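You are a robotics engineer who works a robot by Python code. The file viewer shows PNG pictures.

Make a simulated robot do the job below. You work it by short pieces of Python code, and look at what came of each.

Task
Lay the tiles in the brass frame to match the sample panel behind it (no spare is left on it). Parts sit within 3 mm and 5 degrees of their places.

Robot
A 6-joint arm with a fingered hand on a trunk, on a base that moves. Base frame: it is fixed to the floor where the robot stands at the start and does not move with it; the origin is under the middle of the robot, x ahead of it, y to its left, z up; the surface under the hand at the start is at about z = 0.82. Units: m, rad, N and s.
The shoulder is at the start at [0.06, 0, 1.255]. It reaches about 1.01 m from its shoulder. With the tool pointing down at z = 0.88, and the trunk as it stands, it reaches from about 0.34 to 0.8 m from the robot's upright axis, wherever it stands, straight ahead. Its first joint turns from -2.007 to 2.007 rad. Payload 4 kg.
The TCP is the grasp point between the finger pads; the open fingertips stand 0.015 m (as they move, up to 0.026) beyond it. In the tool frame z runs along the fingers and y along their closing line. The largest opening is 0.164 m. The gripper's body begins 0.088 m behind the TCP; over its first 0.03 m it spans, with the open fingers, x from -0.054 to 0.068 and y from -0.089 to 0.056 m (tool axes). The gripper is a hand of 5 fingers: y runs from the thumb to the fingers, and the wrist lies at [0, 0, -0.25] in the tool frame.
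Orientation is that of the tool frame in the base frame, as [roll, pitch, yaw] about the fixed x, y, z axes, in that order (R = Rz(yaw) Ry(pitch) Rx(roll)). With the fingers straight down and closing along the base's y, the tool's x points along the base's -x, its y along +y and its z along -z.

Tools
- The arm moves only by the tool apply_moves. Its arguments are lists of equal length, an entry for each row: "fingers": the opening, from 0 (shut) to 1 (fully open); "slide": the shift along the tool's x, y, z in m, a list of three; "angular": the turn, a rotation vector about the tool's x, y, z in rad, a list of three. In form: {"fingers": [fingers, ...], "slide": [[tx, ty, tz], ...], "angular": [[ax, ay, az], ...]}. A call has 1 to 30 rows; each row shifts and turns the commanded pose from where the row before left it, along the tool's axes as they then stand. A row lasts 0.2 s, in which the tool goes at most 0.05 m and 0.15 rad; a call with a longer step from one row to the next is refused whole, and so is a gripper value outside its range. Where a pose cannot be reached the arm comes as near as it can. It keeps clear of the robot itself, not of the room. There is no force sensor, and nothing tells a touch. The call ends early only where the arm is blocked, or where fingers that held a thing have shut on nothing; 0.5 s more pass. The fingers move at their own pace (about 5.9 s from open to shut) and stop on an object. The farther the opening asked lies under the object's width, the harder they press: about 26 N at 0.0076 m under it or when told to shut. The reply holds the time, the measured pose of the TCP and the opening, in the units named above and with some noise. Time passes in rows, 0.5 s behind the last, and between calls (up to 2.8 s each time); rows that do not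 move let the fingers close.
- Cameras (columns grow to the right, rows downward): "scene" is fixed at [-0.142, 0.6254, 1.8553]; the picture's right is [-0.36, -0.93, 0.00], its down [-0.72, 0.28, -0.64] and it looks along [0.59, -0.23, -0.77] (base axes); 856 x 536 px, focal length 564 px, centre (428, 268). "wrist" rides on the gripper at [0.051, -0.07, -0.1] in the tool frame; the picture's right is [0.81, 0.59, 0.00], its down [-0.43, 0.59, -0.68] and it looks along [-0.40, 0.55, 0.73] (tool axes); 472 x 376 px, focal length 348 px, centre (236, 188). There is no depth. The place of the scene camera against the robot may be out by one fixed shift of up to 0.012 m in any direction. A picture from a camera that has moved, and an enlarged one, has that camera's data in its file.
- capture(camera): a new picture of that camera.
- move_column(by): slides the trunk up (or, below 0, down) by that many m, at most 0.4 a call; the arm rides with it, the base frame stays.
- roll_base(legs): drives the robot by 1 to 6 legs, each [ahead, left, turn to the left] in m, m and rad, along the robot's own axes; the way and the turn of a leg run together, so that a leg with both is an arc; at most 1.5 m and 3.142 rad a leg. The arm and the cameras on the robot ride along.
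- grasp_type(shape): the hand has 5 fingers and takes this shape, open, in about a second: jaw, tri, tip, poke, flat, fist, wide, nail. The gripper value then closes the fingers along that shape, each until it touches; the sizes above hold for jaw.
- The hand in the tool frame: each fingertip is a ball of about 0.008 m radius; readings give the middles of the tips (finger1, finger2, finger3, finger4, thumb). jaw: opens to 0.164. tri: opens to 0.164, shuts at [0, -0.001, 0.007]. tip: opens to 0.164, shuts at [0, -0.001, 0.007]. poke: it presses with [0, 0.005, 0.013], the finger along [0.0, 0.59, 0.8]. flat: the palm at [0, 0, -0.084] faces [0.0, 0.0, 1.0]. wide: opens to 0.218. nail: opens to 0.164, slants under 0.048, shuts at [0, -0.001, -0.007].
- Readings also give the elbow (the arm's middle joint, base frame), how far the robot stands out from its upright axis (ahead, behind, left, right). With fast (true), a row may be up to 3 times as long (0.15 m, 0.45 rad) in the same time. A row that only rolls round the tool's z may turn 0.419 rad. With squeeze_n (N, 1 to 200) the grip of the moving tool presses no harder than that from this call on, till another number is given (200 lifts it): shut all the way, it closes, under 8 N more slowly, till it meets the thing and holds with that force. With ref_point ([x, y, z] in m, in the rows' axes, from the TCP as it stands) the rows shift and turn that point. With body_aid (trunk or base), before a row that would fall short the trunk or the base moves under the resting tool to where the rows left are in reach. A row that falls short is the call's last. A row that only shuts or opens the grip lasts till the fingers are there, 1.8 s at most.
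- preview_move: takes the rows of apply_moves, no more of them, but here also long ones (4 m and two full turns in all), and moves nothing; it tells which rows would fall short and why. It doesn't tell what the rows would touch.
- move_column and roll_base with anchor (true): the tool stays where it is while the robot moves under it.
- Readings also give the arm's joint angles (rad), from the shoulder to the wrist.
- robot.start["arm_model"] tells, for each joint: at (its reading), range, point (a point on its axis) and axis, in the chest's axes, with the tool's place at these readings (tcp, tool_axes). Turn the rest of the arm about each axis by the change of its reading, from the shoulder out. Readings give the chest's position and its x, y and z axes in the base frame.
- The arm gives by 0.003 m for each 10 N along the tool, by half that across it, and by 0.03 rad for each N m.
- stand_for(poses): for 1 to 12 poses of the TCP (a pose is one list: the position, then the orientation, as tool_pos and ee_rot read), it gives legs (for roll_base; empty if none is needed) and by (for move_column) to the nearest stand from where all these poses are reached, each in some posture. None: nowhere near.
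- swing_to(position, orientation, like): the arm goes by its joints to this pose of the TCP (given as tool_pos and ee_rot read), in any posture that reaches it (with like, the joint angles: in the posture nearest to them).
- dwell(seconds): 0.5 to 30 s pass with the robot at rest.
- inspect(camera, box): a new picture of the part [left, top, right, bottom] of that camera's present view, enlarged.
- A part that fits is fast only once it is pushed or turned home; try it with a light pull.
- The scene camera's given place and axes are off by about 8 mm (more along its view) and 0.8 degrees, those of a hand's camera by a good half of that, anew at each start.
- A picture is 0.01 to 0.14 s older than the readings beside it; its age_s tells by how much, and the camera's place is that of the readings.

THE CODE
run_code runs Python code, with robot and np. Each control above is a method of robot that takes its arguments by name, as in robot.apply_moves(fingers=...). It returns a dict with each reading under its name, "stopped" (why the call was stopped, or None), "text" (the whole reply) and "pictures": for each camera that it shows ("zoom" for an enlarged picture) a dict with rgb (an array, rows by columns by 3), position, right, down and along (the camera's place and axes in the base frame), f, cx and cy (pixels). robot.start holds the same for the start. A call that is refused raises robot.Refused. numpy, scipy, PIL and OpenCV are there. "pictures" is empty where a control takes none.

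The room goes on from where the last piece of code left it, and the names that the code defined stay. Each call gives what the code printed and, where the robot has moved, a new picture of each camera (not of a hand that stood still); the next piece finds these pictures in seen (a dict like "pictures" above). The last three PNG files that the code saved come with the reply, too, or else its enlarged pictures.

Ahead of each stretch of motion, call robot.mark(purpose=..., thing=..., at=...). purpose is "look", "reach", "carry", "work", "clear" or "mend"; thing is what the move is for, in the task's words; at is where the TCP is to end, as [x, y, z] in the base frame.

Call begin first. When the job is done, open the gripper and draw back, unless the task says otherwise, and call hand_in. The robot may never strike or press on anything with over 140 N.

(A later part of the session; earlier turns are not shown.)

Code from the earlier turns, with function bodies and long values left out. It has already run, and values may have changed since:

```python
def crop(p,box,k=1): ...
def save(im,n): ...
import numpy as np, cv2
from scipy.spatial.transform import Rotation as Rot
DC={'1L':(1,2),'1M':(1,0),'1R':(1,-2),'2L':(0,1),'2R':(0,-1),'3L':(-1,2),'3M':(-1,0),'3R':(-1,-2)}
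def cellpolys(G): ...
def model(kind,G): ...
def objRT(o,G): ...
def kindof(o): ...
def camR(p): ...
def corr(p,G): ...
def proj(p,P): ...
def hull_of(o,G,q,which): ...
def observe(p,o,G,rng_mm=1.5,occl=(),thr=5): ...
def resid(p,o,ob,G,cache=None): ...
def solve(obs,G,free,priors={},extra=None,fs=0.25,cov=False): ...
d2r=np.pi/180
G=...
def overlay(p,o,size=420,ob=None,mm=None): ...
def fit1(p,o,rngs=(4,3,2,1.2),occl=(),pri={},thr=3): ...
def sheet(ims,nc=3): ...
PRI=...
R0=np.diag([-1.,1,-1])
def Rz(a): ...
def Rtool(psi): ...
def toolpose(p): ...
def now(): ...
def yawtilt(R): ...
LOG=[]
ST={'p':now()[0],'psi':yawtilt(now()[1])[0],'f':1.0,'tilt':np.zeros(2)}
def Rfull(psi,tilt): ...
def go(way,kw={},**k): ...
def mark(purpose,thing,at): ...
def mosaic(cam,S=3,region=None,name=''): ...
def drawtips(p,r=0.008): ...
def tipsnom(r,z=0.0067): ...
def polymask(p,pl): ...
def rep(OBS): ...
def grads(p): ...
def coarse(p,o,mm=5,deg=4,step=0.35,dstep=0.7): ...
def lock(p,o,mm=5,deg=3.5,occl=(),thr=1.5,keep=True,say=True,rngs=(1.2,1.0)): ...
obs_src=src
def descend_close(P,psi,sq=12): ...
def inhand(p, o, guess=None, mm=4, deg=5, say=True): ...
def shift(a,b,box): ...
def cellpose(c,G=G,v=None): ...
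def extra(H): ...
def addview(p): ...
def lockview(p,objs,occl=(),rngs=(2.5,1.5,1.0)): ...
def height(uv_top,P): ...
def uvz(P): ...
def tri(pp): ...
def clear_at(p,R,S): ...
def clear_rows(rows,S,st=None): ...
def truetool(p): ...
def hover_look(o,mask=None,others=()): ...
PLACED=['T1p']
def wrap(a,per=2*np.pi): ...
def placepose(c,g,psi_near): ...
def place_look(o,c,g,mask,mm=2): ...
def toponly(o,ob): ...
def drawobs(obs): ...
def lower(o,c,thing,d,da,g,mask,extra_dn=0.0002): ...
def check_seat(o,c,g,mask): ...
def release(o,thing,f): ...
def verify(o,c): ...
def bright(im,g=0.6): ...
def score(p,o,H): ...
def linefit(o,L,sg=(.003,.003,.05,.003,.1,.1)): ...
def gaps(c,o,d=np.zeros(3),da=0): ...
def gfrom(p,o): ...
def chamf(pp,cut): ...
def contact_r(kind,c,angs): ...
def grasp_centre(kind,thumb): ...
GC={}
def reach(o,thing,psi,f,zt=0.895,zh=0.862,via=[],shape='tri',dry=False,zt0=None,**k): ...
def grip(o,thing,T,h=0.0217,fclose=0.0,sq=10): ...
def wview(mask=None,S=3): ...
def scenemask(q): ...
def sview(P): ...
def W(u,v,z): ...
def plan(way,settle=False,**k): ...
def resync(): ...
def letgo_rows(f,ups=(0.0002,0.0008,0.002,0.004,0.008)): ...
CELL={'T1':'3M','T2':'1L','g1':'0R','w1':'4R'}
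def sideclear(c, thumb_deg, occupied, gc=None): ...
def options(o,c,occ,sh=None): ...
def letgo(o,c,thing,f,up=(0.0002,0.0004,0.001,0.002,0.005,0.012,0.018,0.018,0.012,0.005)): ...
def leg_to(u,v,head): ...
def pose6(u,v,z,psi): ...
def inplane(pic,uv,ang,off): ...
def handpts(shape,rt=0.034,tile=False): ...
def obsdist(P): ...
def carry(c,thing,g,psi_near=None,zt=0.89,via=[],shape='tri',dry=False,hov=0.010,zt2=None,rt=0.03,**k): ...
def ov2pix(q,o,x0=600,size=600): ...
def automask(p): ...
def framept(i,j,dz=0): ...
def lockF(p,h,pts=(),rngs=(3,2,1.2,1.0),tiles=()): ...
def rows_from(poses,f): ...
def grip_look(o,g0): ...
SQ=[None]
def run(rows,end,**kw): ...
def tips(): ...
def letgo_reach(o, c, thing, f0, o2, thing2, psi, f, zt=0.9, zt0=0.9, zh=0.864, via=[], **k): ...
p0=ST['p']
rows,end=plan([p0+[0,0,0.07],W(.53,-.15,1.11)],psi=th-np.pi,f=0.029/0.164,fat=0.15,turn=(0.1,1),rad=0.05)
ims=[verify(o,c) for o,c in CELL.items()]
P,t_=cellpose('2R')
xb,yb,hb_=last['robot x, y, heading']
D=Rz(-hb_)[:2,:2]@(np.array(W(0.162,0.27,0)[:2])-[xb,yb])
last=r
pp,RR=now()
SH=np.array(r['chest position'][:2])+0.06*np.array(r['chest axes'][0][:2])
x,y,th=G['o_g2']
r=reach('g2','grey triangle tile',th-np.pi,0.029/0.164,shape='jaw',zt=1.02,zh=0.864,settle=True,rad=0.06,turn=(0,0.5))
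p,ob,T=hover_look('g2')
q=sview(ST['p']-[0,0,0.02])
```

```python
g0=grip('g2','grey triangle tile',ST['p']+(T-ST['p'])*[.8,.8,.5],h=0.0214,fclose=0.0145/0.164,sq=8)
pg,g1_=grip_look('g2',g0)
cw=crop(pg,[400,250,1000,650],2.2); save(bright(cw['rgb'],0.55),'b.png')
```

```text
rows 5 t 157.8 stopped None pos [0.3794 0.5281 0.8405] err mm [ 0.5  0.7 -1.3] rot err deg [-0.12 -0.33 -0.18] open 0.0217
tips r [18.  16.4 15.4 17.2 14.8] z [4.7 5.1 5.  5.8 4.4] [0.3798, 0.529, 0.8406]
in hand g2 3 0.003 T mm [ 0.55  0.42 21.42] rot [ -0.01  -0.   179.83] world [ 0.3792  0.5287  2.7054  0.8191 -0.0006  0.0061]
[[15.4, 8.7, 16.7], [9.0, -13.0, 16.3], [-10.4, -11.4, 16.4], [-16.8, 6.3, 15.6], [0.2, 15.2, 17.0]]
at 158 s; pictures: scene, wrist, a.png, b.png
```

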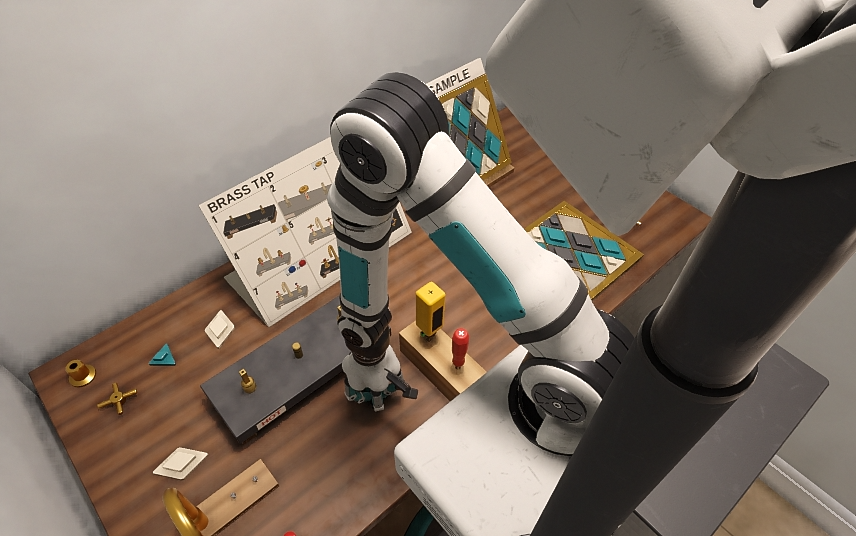

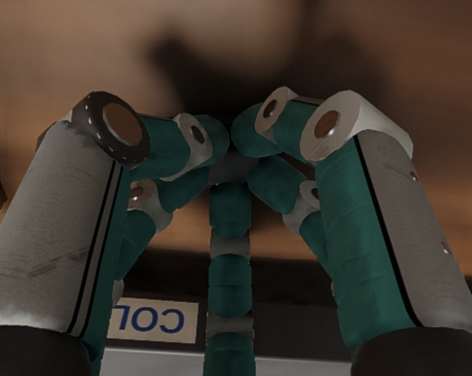

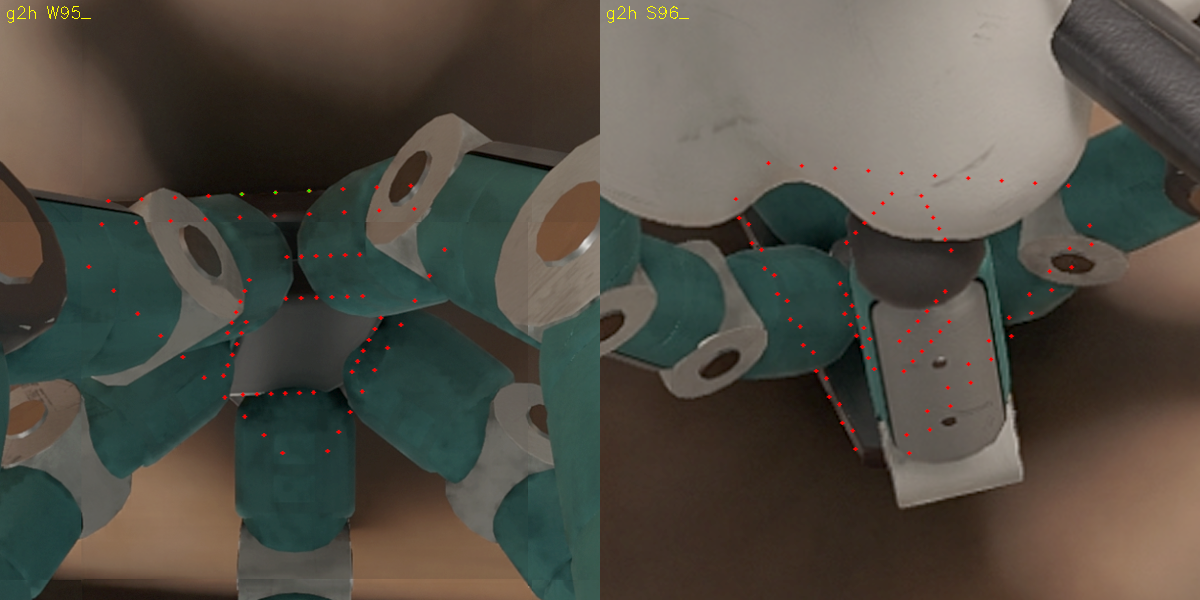

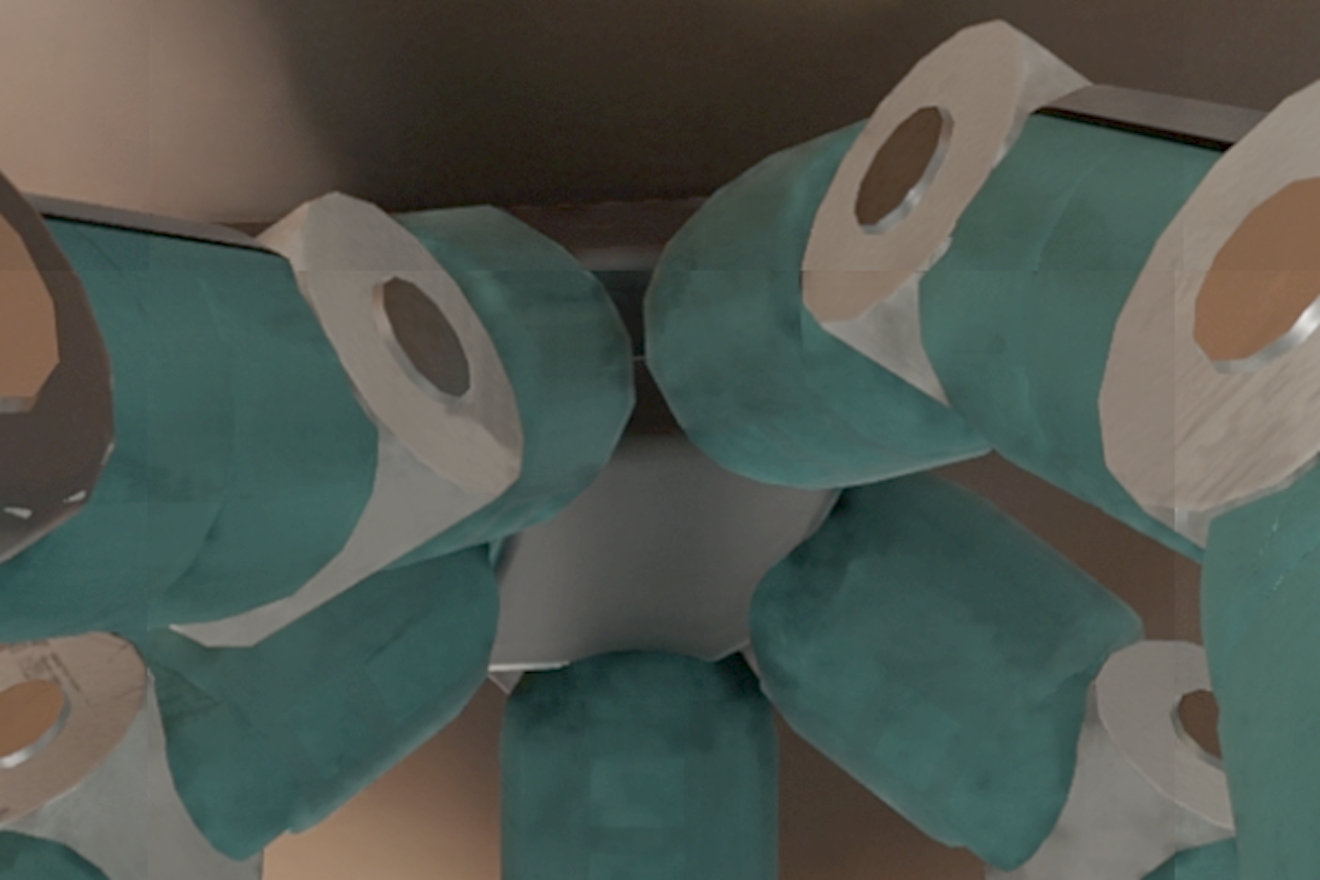

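```python
def Lg2(cw): return [(cw,0,0,0,[(220,223),(420,211),(700,197)]),(cw,1,0,0,[(638,357)]),(cw,1,2,1,[(495,670),(565,666)]),(cw,0,1,1,[(490,675),(510,694)]),(cw,1,3,1,[(838,495),(815,530)])]
linefit('g2h',Lg2(cw),(.003,.003,.05,.0006,.01,.01)); g1_=gfrom(pg,'g2h'); print(g1_[1]*1e3,Rot.from_matrix(R0@g1_[0]).as_euler('xyz')/d2r); cw0=cw
SQ[0]=4.5
r=carry('4L','grey triangle tile',g1_,psi_near=-159*d2r,zt=1.125,zt2=0.92,via=[W(.54,0.10,1.115)],shape='jaw',rt=0.018,hov=0.011,turn=(0.1,0.92),acc=0.011,rad=0.09); tips()
p=wview(); cw=crop(p,[400,250,1000,650],2.2); save(bright(cw['rgb'],0.55),'a.png'); save(bright(p['rgb'][:850],0.8),'b.png')
```

```text
res mm [ 0.08  0.14  0.04 -0.4   0.11 -0.01 -0.14 -0.13  0.04 -0.22] sd [0.3484 0.255  9.2588 0.4772 9.9325 8.7403]
[ 0.7858  0.7323 21.5822] [   0.0451   -0.4674 -179.6286]
clearance (np.float64(0.0147), 'slab', 0) 30 psi -159.34303184051157 every row is in reach
rows 30 t 164.8 stopped None pos [ 0.4821 -0.0323  0.8648] err mm [-1.7 -0.6  0.8] rot err deg [ 0.04 -0.08 -0.3 ] open 0.0227
tips r [17.8 15.8 15.8 17.2 14.8] z [5.8 5.  5.6 5.8 4.4]
at 165 s; pictures: scene, wrist, a.png, b.png
```

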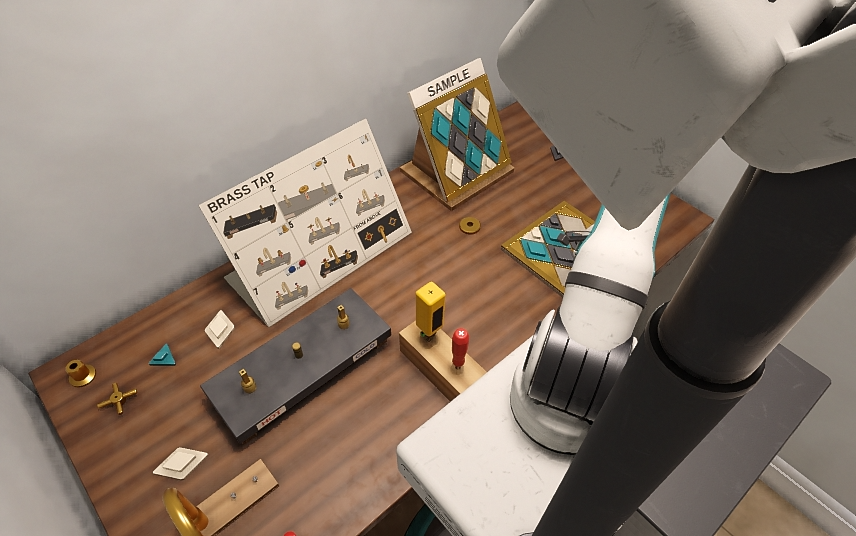

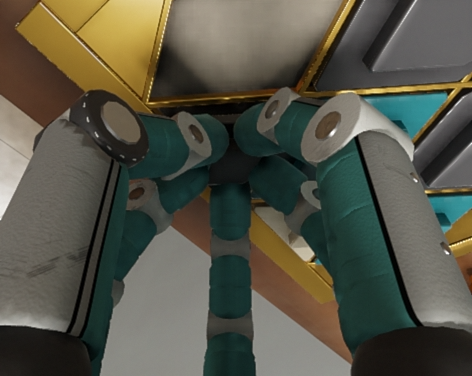

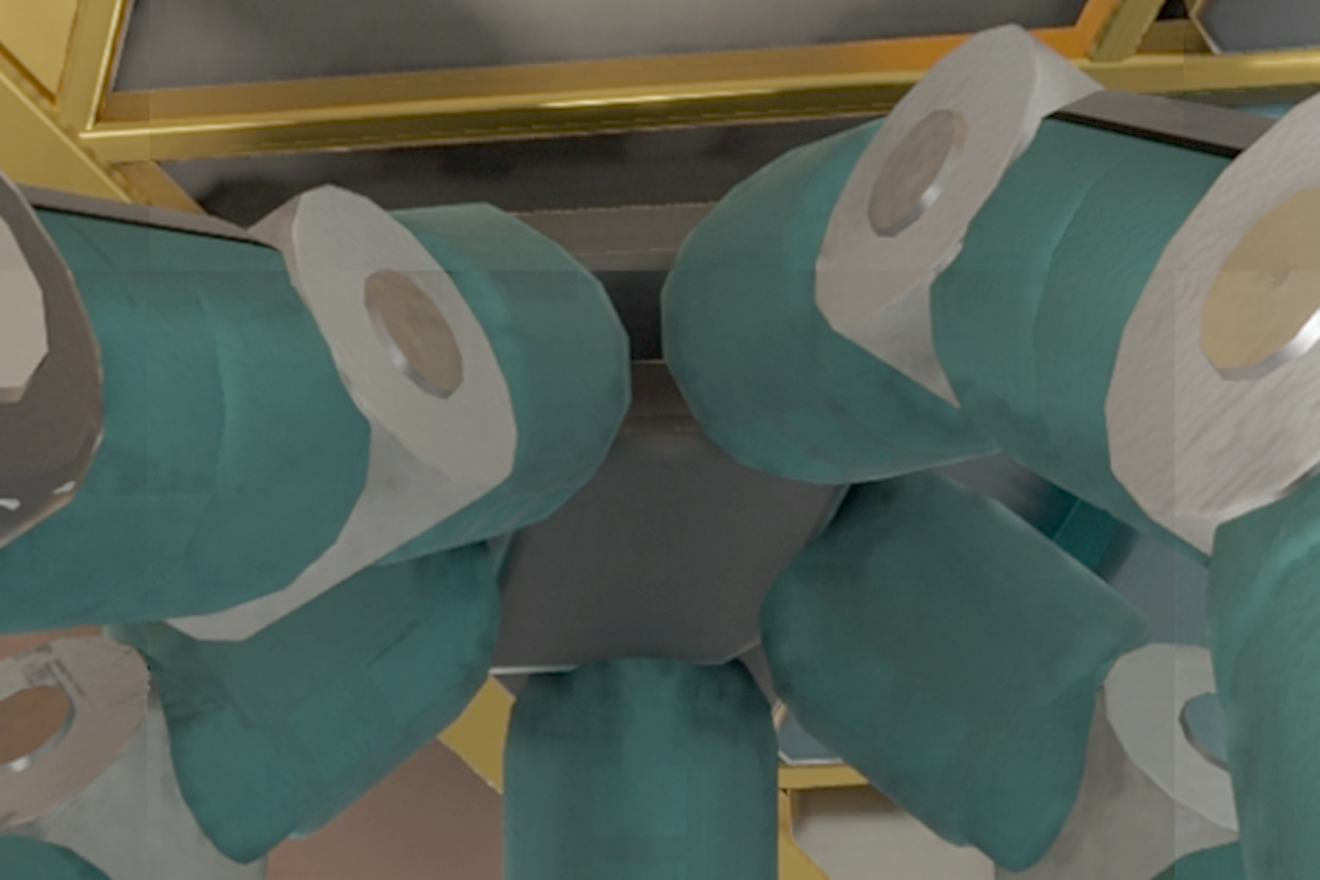

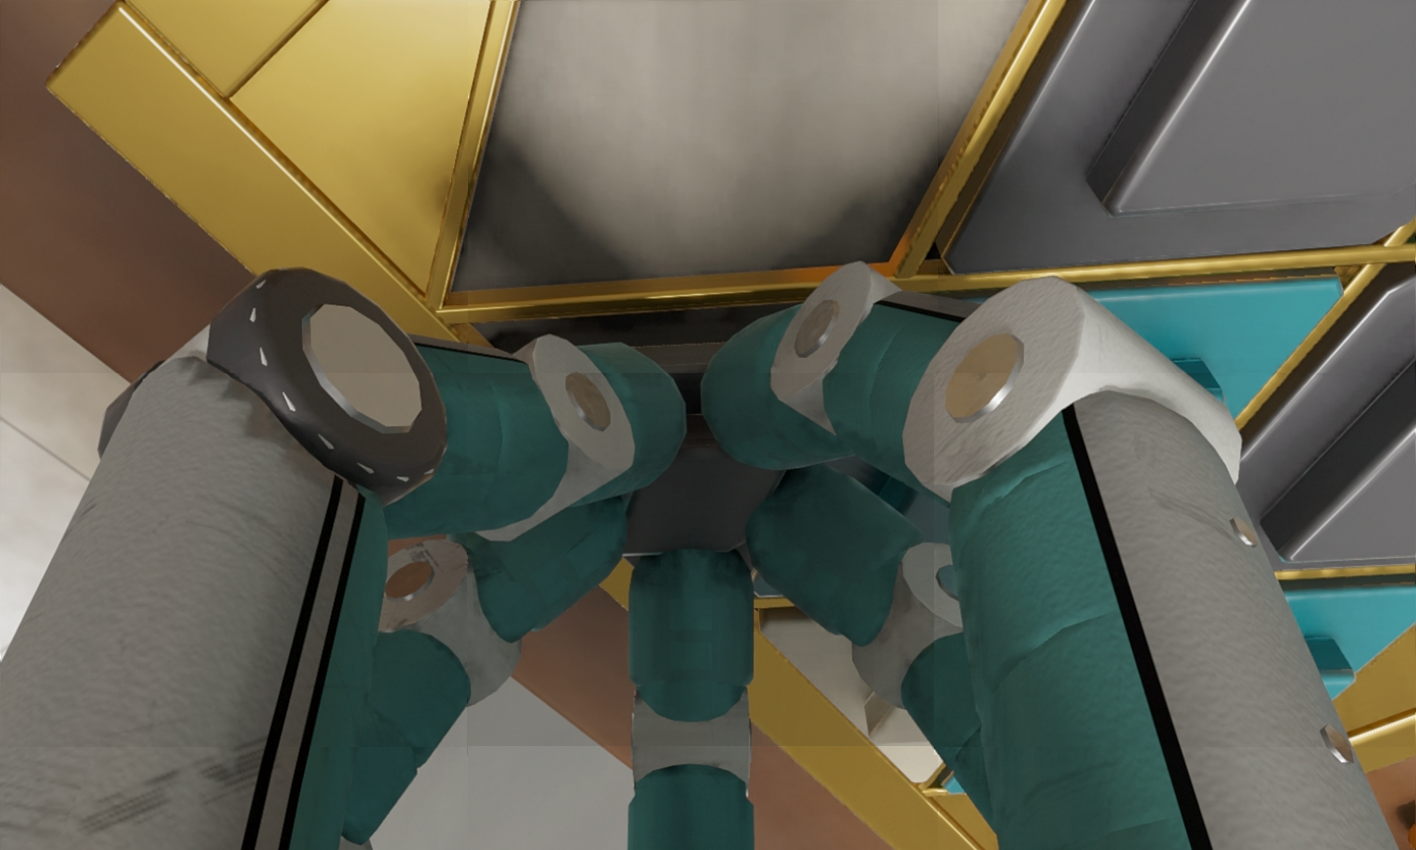

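```python
def setpose(p,o,g):
    T,R=truetool(p); Rw=R@g[0]; Tw=T+R@g[1]; e=Rot.from_matrix(Rw).as_euler('xyz'); G['o_'+o]=np.array([Tw[0],Tw[1],e[2],Tw[2],e[0],e[1]])
setpose(p,'g2h',g1_)
linefit('g2h',[(cw,0,0,0,[(510,212),(710,204)]),(cw,1,0,0,[(648,361)]),(cw,1,2,1,[(497,673),(575,670)]),(cw,0,1,1,[(494,677),(514,697)]),(cw,1,3,1,[(848,488),(818,535)])],(.003,.003,.02,.0005,.01,.01))
g2_=gfrom(p,'g2h'); print(g2_[1]*1e3,Rot.from_matrix(R0@g2_[0]).as_euler('xyz')/d2r)
PRI['v_'+p['name']]=(np.zeros(6),np.array([.0012]*3+[.003]*3)); P,th=cellpose('4L')
for tiles in ((),PLACED):
    ob=lockF(p,'g2h',[((-2,2),(432,317)),((0,0),(1388,256))],tiles=tiles); setpose(p,'g2h',g2_); v=G['o_g2h']; d=P-v[[0,1,3]]; da=wrap(th-v[2]); print(d*1e3,da/d2r,(truetool(p)[0]-ST['p'])*1e3,(np.array(last['tool_pos'])-ST['p'])*1e3)
save(drawobs(ob)[:900],'b.png')
```

```text
res mm [ 0.17 -0.05 -0.3   0.01 -0.02 -0.13 -0.07  0.08 -0.23] sd [ 0.1969  0.3401 11.1198  0.4193  9.8978  9.0755]
[ 0.7232  1.2753 21.744 ] [   0.1008   -0.8258 -179.4202]
W97_/F:21:0.12
[-0.9 -0.1 -0.4 -2.4] [-0.  -0.8 -0.9 -0.1 -0.6 -0.4]
[  1.3471  -0.0785 -11.8013] 0.09682138562255468 [-1.4879  0.5978  0.9632] [-1.1005  0.8964  1.3621]
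W97_/F:21:0.08 W97_/T1p:3:0.92 W97_/w1p:12:0.11 W97_/G2p:8:0.08 W97_/G1p:26:0.19
[-1.3 -0.5  0.  -3.2] [ 0.  -0.7 -0.8  0.2 -0.9 -0.2]
[  1.348    0.0458 -11.7263] 0.11582761028814598 [-1.4888  0.4688  0.8884] [-1.1005  0.8964  1.3621]
at 165 s; pictures: b.png
```

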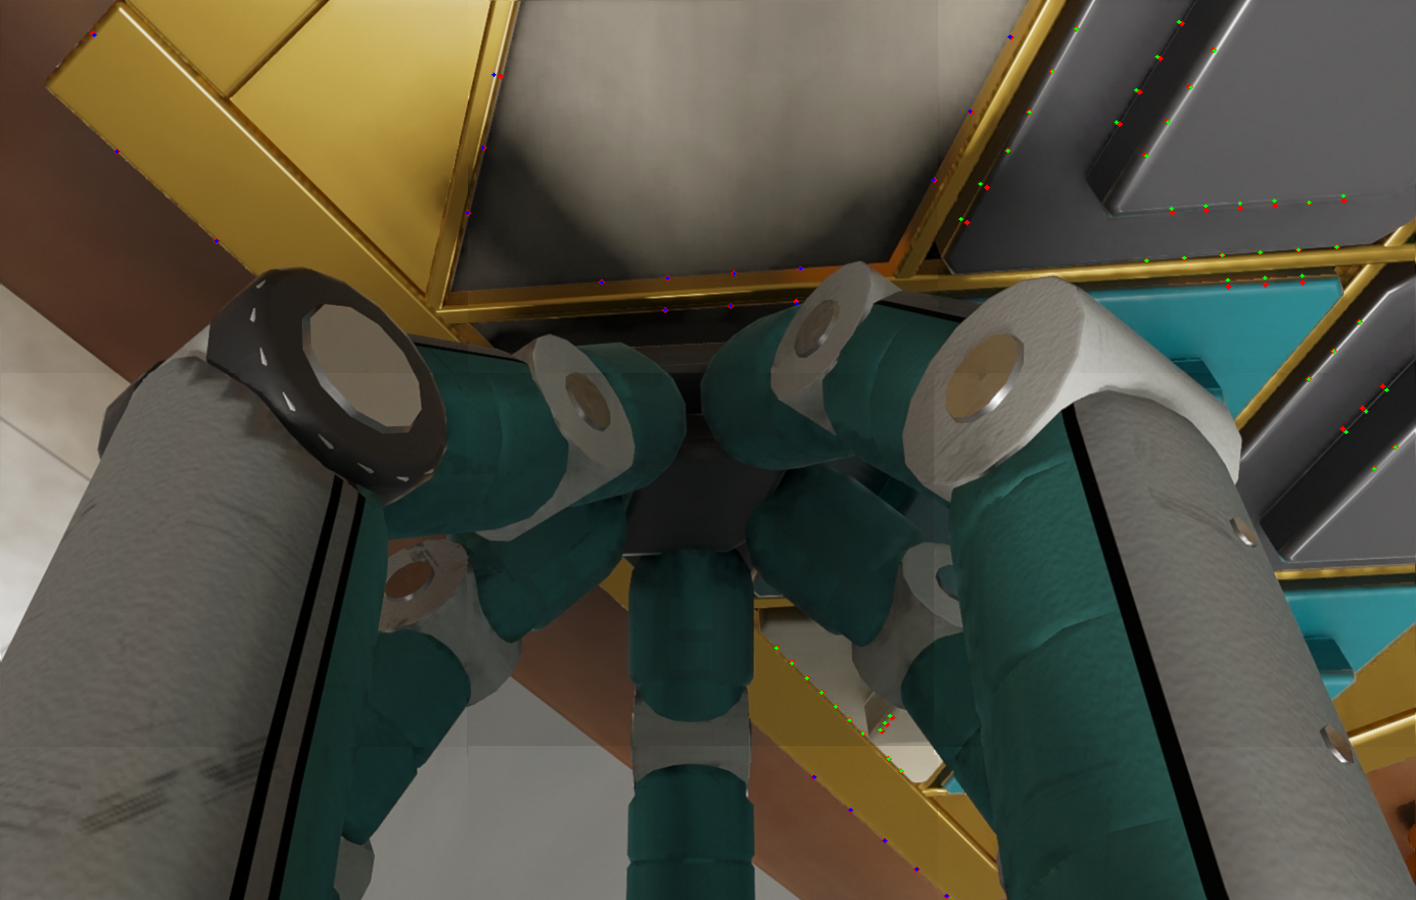

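```python
def check_seat(o,c,g,mask):
    global pc
    P,th=cellpose(c); p=pc=wview(); h=o+'h'; per=np.pi if c in DC else 2*np.pi
    PRI['v_'+p['name']]=(np.zeros(6),np.array([.0012]*3+[.003]*3)); setpose(p,h,g)
    lockF(p,h); ob=lockF(p,h,rngs=(1.5,1.0),tiles=PLACED); setpose(p,h,g); v=G['o_'+h]
    print('by hand pose: tile - cell',((v[[0,1,3]]-P)*1e3).round(2),round(wrap(v[2]-th,per)/d2r,2))
    G['o_'+o+'p']=np.array([P[0],P[1],th]); save(bright(drawobs(ob)[:800],0.65),'a.png'); return v[[0,1,3]]-P
e=lower('g2','4L','grey triangle tile',np.array([0.0013,0.0003,-0.0109]),0.1*d2r,g2_,None,extra_dn=0.0); tips()
save(bright(crop(pc,[400,250,1000,650],2.2)['rgb'],0.55),'b.png')
```

```text
rows 3 t 165.8 stopped None pos [ 0.4814 -0.032   0.8553] err mm [-3.7 -0.6  2.1] rot err deg [ 0.02  0.02 -0.4 ] open 0.0227
[0.4825, -0.0311, 0.8539]
W98_/F:19:0.04
[] [ 1.7 -1.  -0.2  0.9  1.2  0.8]
W98_/F:19:0.07 W98_/T1p:3:0.68 W98_/w1p:18:0.28 W98_/G2p:6:0.04 W98_/G1p:25:0.21
[] [ 1.7 -0.9  0.5  1.3  0.9  0.8]
by hand pose: tile - cell [-0.34 -0.83  1.03] -0.09
tips r [17.8 15.8 15.8 17.2 14.8] z [5.8 5.  5.6 5.8 4.4]
at 166 s; pictures: scene, wrist, a.png, b.png
```

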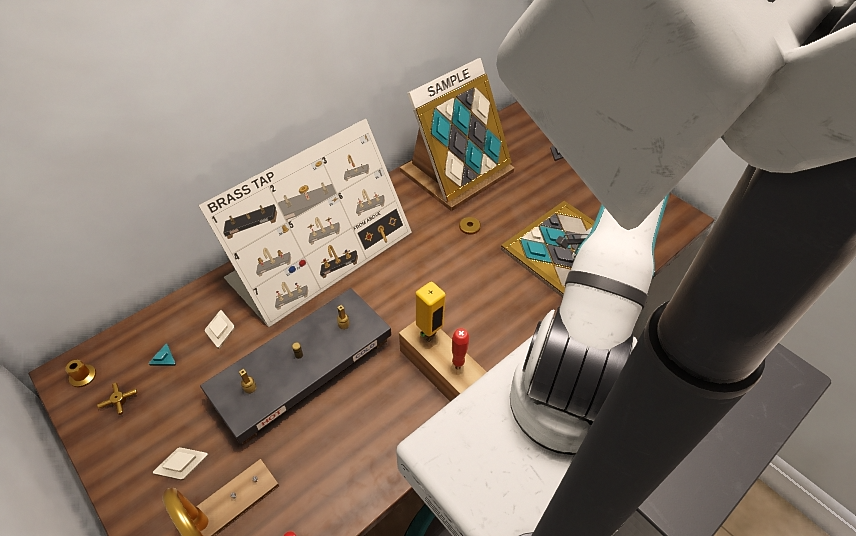

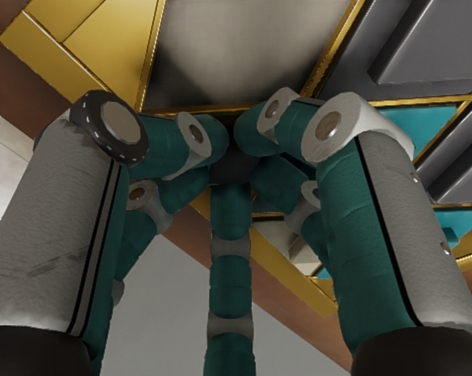

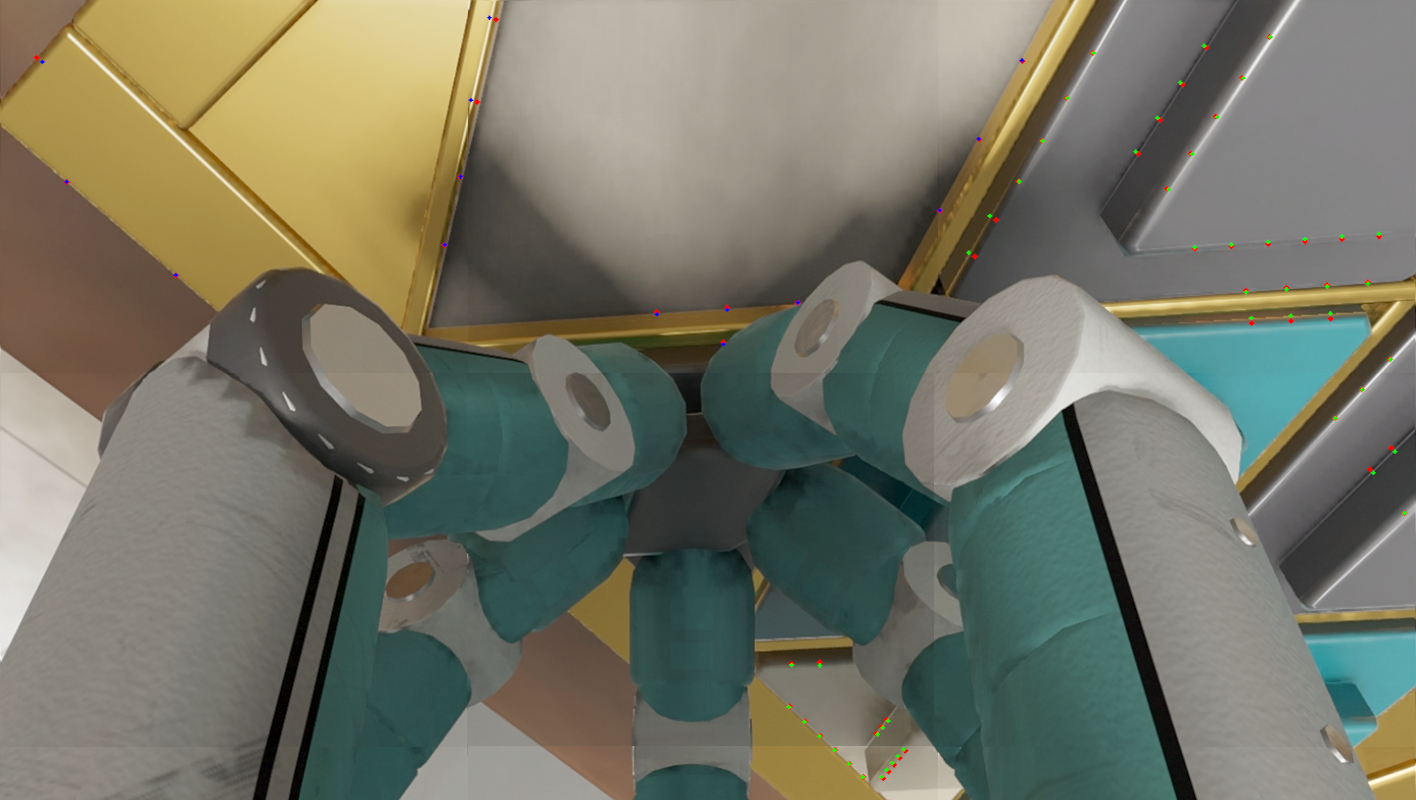

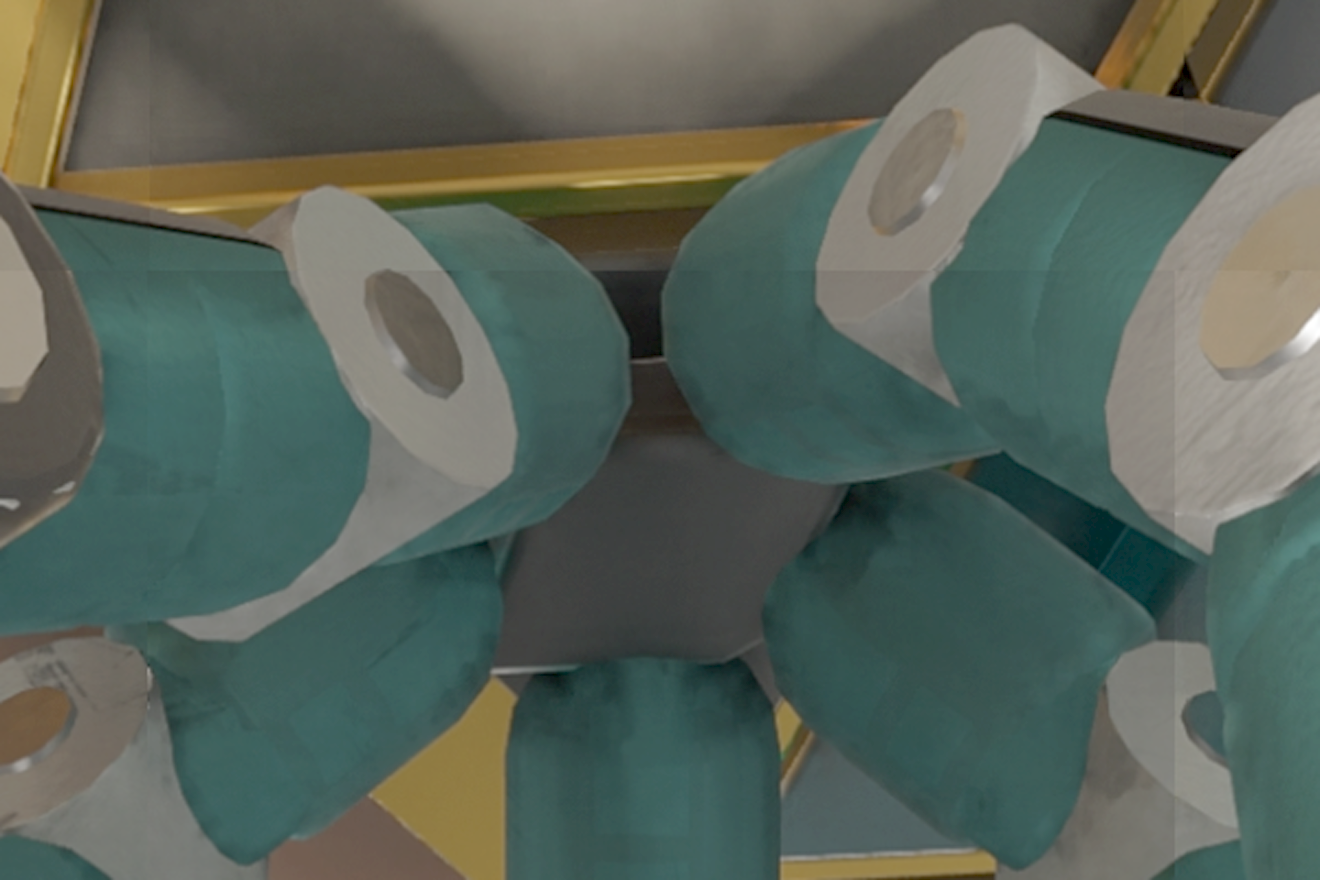

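```python
r=letgo('g2','4L','grey triangle tile',0.027/0.164,(0,0.001,0.003,0.008,0.014,0.014,0.008)); tips(); resync()
def wverify(objs,name='a.png'):
    p=wview(); PRI['v_'+p['name']]=(np.zeros(6),np.array([.0012]*3+[.003]*3)); others=[x for x in PLACED if x not in objs]
    lockF(p,objs[0]); lockF(p,objs[0],rngs=(1.5,1.0),tiles=others)
    for k in objs:
        for r_ in (2,1.5,1.0): ob=toponly(k,observe(p,k,G,r_,PLACED,thr=1.2)); solve([(p,k,ob)],G,['o_'+k],{'o_'+k:(G['o_'+k].copy(),np.array([.003,.003,.05]))},fs=0.4)
        P,th=cellpose(CELL[k[:2]]); print(k,len(ob),((G['o_'+k][:2]-P[:2])*1e3).round(2),round((G['o_'+k][2]-th)/d2r,2))
    save(bright(p['rgb'][:800],0.7),name); return p
p=wverify(['g2p'])
```

```text
rows 7 t 168.0 stopped None pos [ 0.4819 -0.033   0.9043] err mm [-3.2 -1.6  3.2] rot err deg [-0.13 -0.12 -0.35] open 0.0267
tips r [21.2 20.9 22.  20.6 22.1] z [7.6 5.6 5.8 7.4 6.1]
W99_/F:20:0.04
[] [ 0.9 -2.1 -0.5  2.3  0.8  0.9]
W99_/F:20:0.05 W99_/T1p:13:0.29 W99_/w1p:5:0.09 W99_/G2p:12:0.12 W99_/G1p:24:0.17 W99_/T3p:5:0.18
[] [ 0.8 -2.2  0.   2.9  0.2  0.9]
g2p 34 [ 0.63 -0.85] 2.02
at 168 s; pictures: scene, wrist, a.png
```

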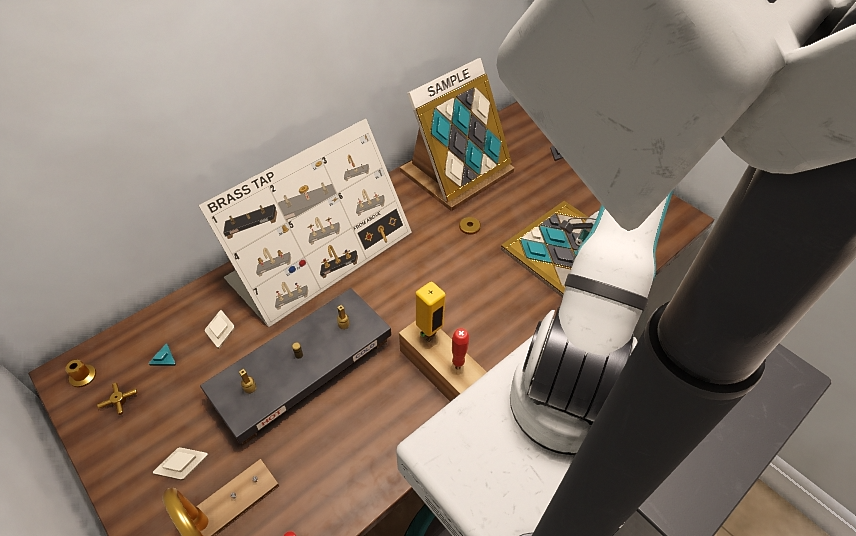

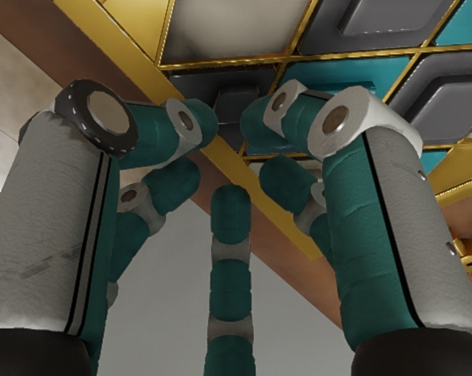

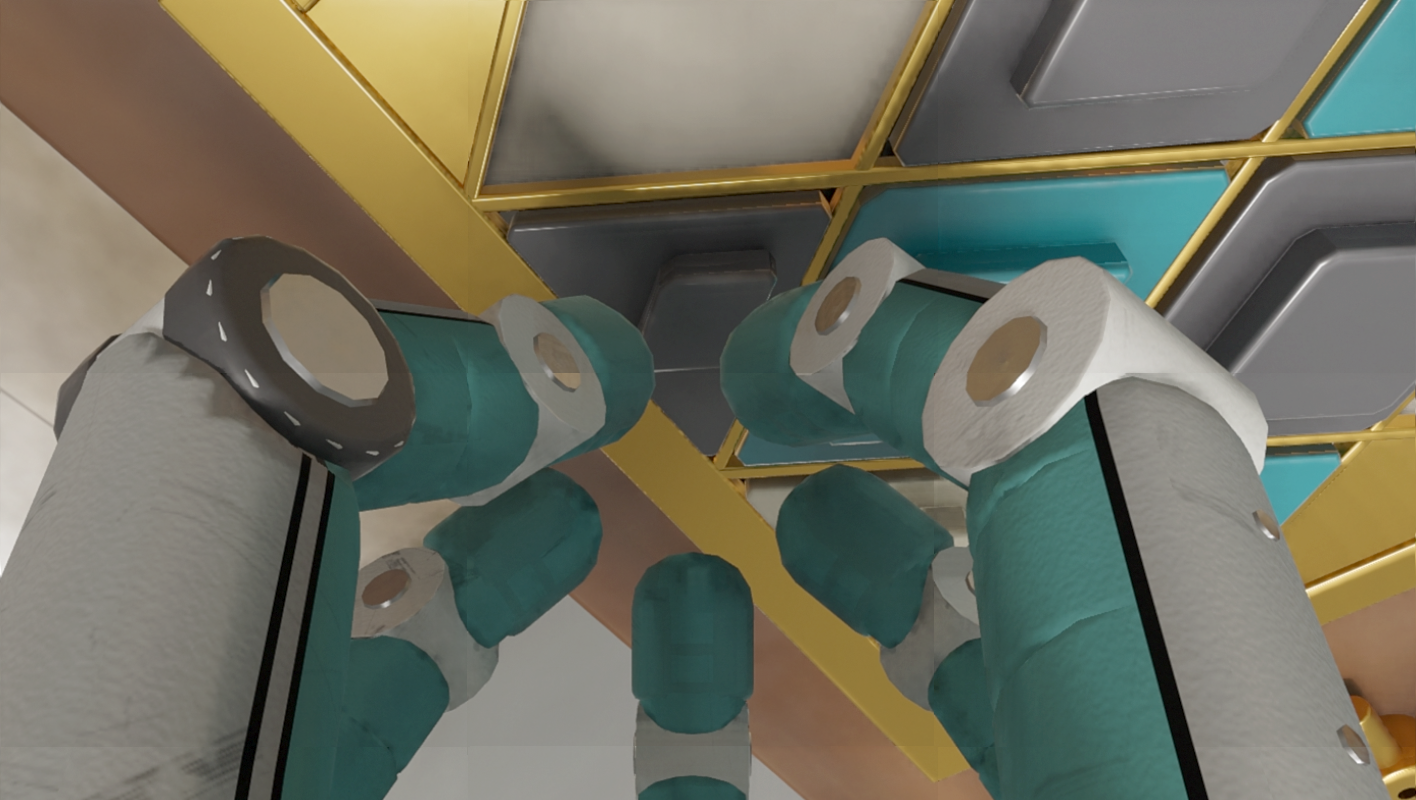

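```python
P,t_=cellpose('4L'); G['o_g2p'][2]=t_+0.7*d2r
GC['W2']=np.array([0,0.003]); x,y,th=G['o_W2']
kw=dict(shape='jaw',zt0=0.90,zt=1.02,zh=0.864,via=[W(.56,0.11,1.115),W(.61,0.33,1.115)],settle=True,rad=0.10,turn=(0.0,0.8),vmax=0.047,acc=0.014)
r=reach('W2','white diamond tile',th-np.pi,0.043/0.164,**kw)
p,ob,T=hover_look('W2'); q=sview(ST['p']-[0,0,0.02])
save(np.hstack([bright(overlay(p,'W2',528,ob[0][2]),.8),drawtips(q)]),'a.png')
```

```text
clearance (np.float64(0.0316), 'spout', 23) 30 at grasp (np.float64(0.0293), 'holder') every row is in reach
rows 30 t 174.5 stopped None pos [0.3755 0.9045 0.8615] err mm [ 5.3  0.4 -2.5] rot err deg [-0.28 -0.4  -0.37] open 0.043
W100_ W2 39 0.13 shift [-1.19 -1.32 -0.03]
W100_/W2:35:0.12
true tool [0.3759 0.9049 0.8618] minus cmd mm [ 5.8  0.8 -2.2] read-cmd [ 6.2  2.6 -2.5]
at 174 s; pictures: scene, wrist, a.png
```

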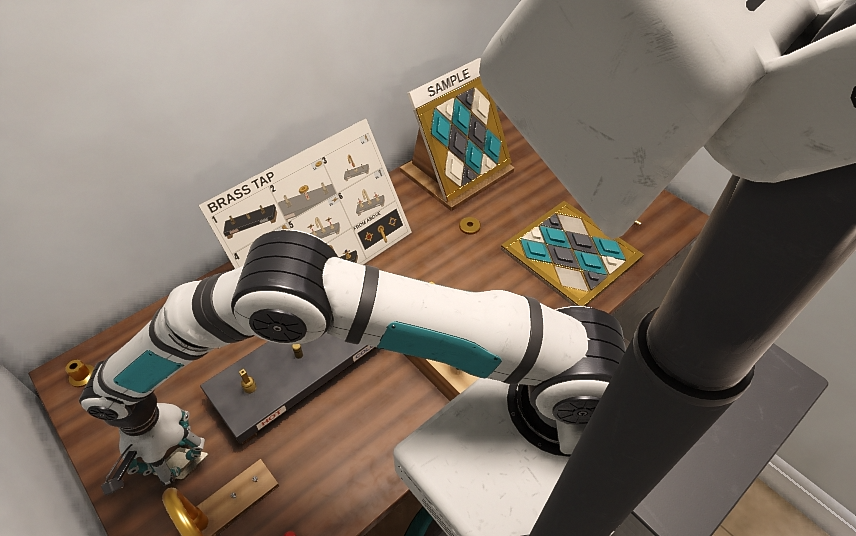

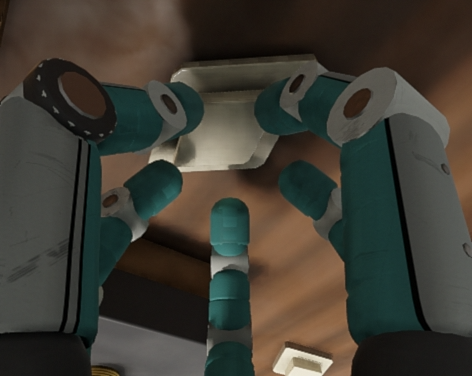

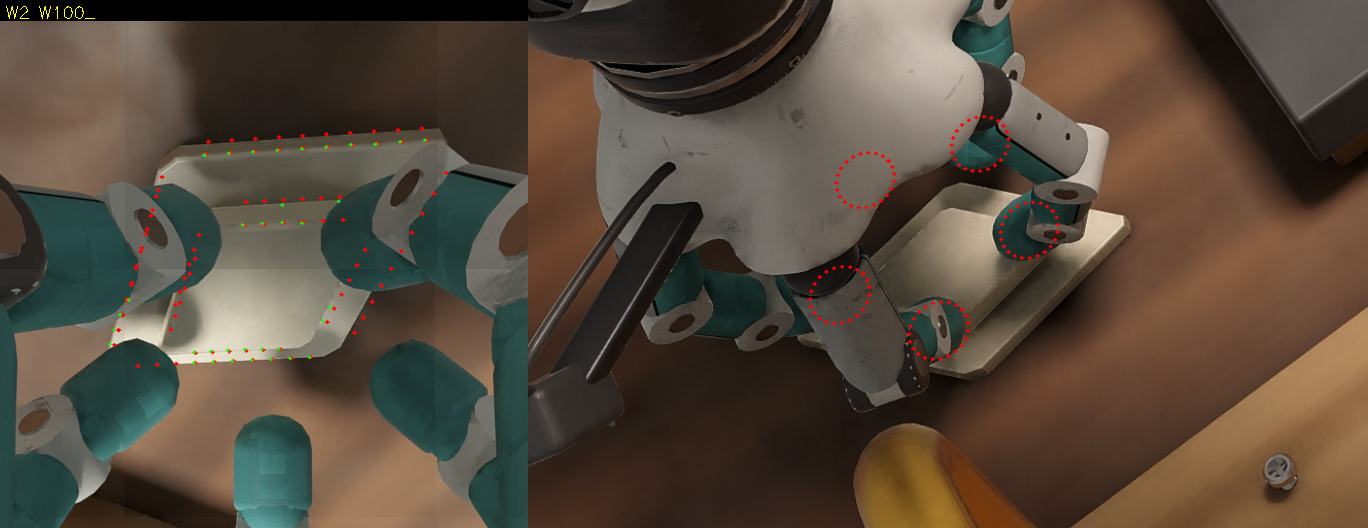

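```python
src=obs_src.replace("vis=np.where(isb,(face>0.2)&(tag==1),(face<-0.02)|(face>0.2)|(tag==0))","vis=np.where(isb,np.where(tag==1,face>0.2,face>0.0),(face<0.0)|((face>0.2)&((tag==1)|o.endswith('p'))))")
src=src.replace("            if not isb[i] and (face[i]>0 or (o[0] in 'Ww' and tag[i]==0)): g=-gl\n","            if o[0] in 'Ww' and tag[i]==0: g=-gl\n            elif o[0] in 'Ww': g=abs(gl)\n            elif not isb[i] and face[i]>0: g=-gl\n")
exec(src)
PRI['v_'+p['name']]=(np.zeros(6),np.array([.001]*3+[.003]*3))
ob=lockview(p,['W2'],rngs=(2,1.5,1.0)); T,R=truetool(p); print(T,(T-ST['p'])*1e3)
im=bright(overlay(p,'W2',600,ob[0][2]),.8); im2=verify('g2','4L'); save(np.hstack([im,im2]),'b.png')
ST['psi']-=0.33*d2r
T[2]=(T[2]+last['tool_pos'][2]+LOG[-1][1][2])/3
g0=grip('W2','white diamond tile',T,h=0.0213,fclose=0.032/0.164,sq=8)
pg,g1_=grip_look('W2',g0)
```

```text
W100_/W2:40:0.11
[0.3762 0.9062 0.8623] [ 5.9822  2.0777 -1.7383]
laid g2 4L [ 0.28 -1.58] -0.29 0.09
rows 5 t 176.5 stopped None pos [0.3693 0.9037 0.8427] err mm [-0.8 -0.4  0.9] rot err deg [-0.25 -0.38  0.03] open 0.0373
tips r [25.6 25.1 25.1 24.8 21.4] z [6.4 5.9 6.3 6.2 3.9] [0.3704, 0.906, 0.8422]
in hand W2 19 0.103 T mm [-0.11  2.52 21.86] rot [   0.43   -0.32 -179.71] world [ 0.372   0.9035  1.5851  0.8208  0.0008 -0.001 ]
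[[24.5, 11.0, 15.2], [15.2, -17.4, 16.0], [-15.1, -17.3, 15.8], [-22.6, 12.1, 15.7], [0.2, 24.0, 17.8]]
at 177 s; pictures: scene, wrist, b.png, a.png
```

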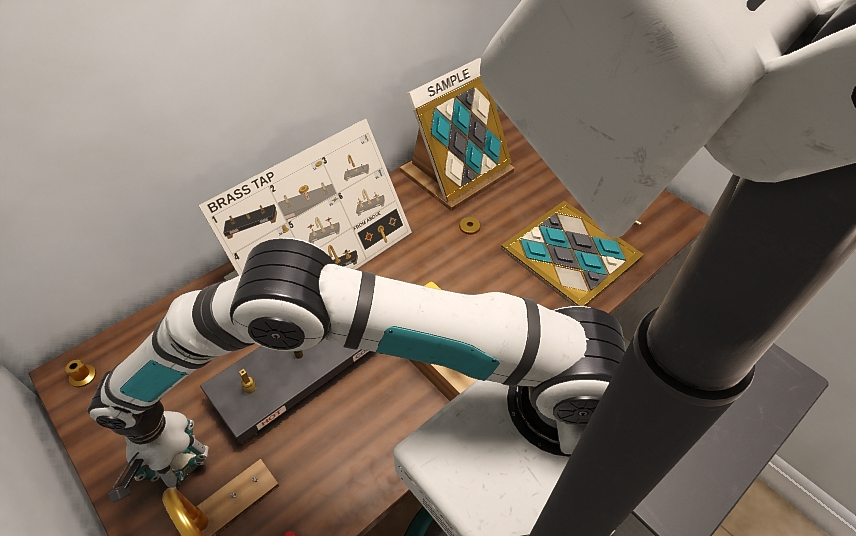

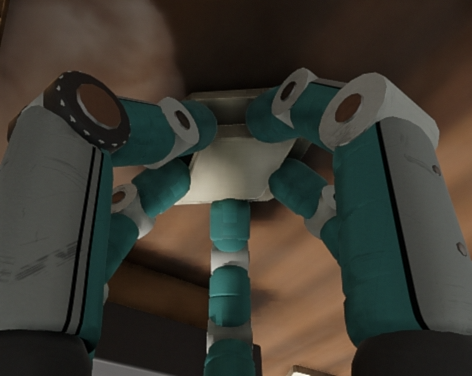

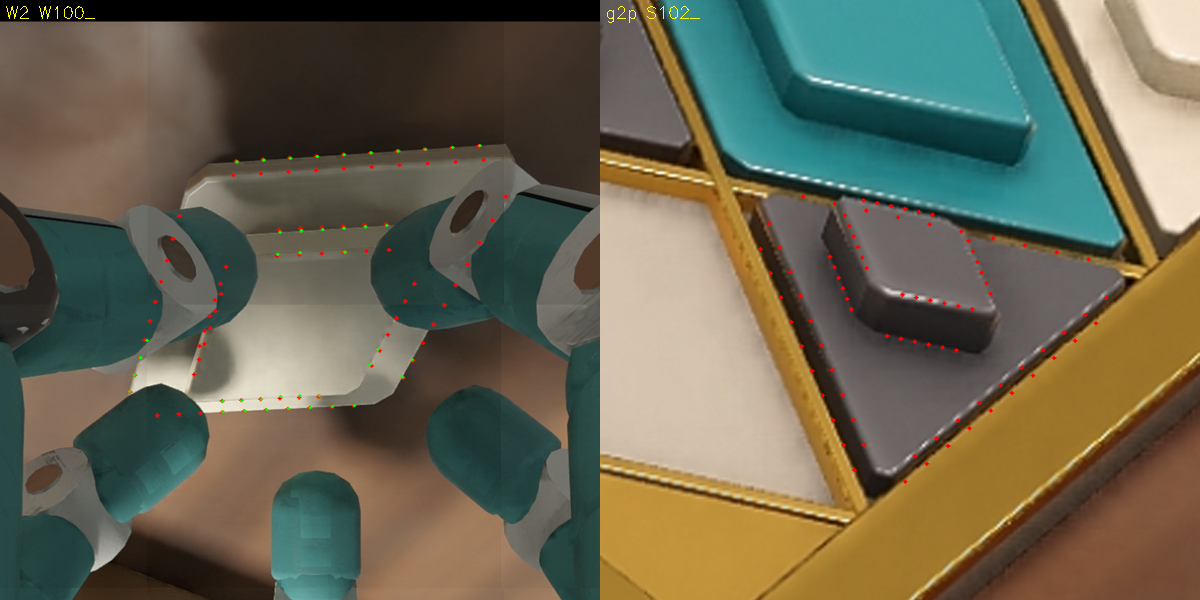

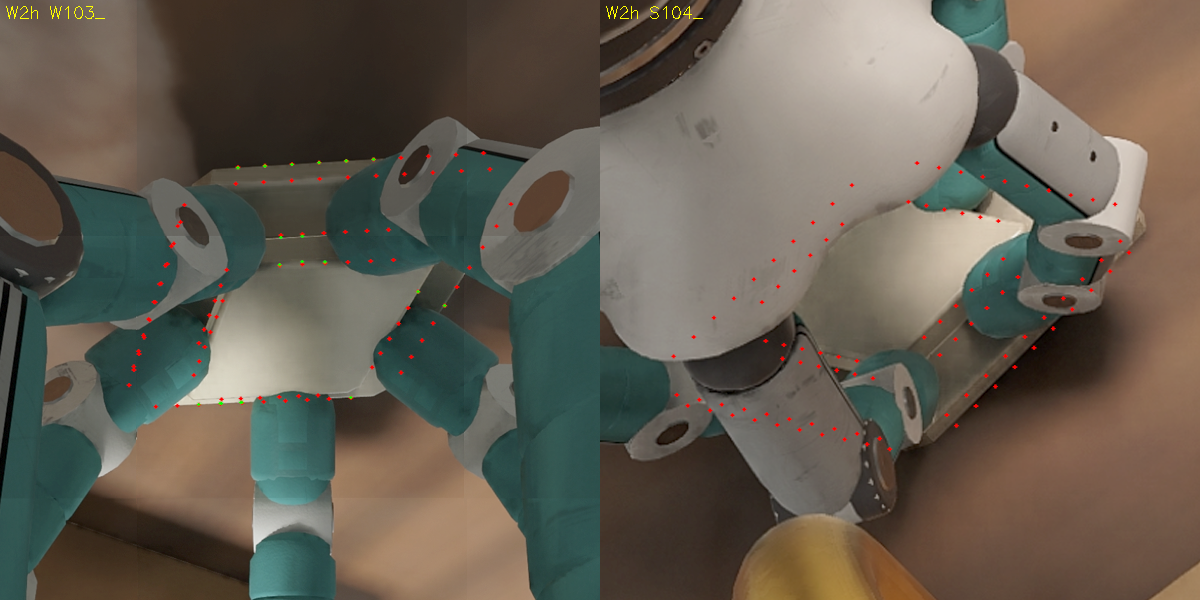

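```python
q=mosaic('scene',6,(495,195,650,312),name='SF1')
o_=lock(q,'F',1.5,0.7,occl=PLACED)
for o,c in CELL.items():
    k=o+'p'; v0=G['o_'+k].copy()
    for r_ in (1.5,1.0): ob=toponly(k,observe(q,k,G,r_,PLACED,thr=1.5)); solve([(q,k,ob)],G,['o_'+k],fs=0.3)
    P,th=cellpose(c); print(o,((G['o_'+k][:2]-P[:2])*1e3).round(2),round((G['o_'+k][2]-th)/d2r,2),'change',((G['o_'+k]-v0)[:2]*1e3).round(2))
save(cv2.resize(q['rgb'],None,fx=1.6,fy=1.6,interpolation=cv2.INTER_CUBIC),'a.png')
```

```text
SF1 F 67 0.039 shift [-0.02 -0.04 -0.02]
T1 [0.05 0.04] -0.39 change [-0.07 -0.04]
T2 [ 0.92 -0.3 ] 0.01 change [-0.08 -0.06]
g1 [0.75 0.74] 0.02 change [-0.02  0.05]
w1 [ 0.15 -0.99] -0.25 change [-0.12  0.11]
G2 [ 1.02 -0.22] -1.12 change [ 0.52 -0.32]
w2 [-0.63 -0.03] -0.09 change [-0.07  0.02]
T4 [-0.   -0.65] -0.14 change [ 0.05 -0.03]
G1 [ 0.82 -0.19] -0.15 change [ 0.12 -0.1 ]
T3 [-0.54 -0.34] 0.01 change [-0.16 -0.03]
g2 [ 0.26 -1.62] -0.24 change [-0.01 -0.03]
at 177 s; pictures: a.png
```

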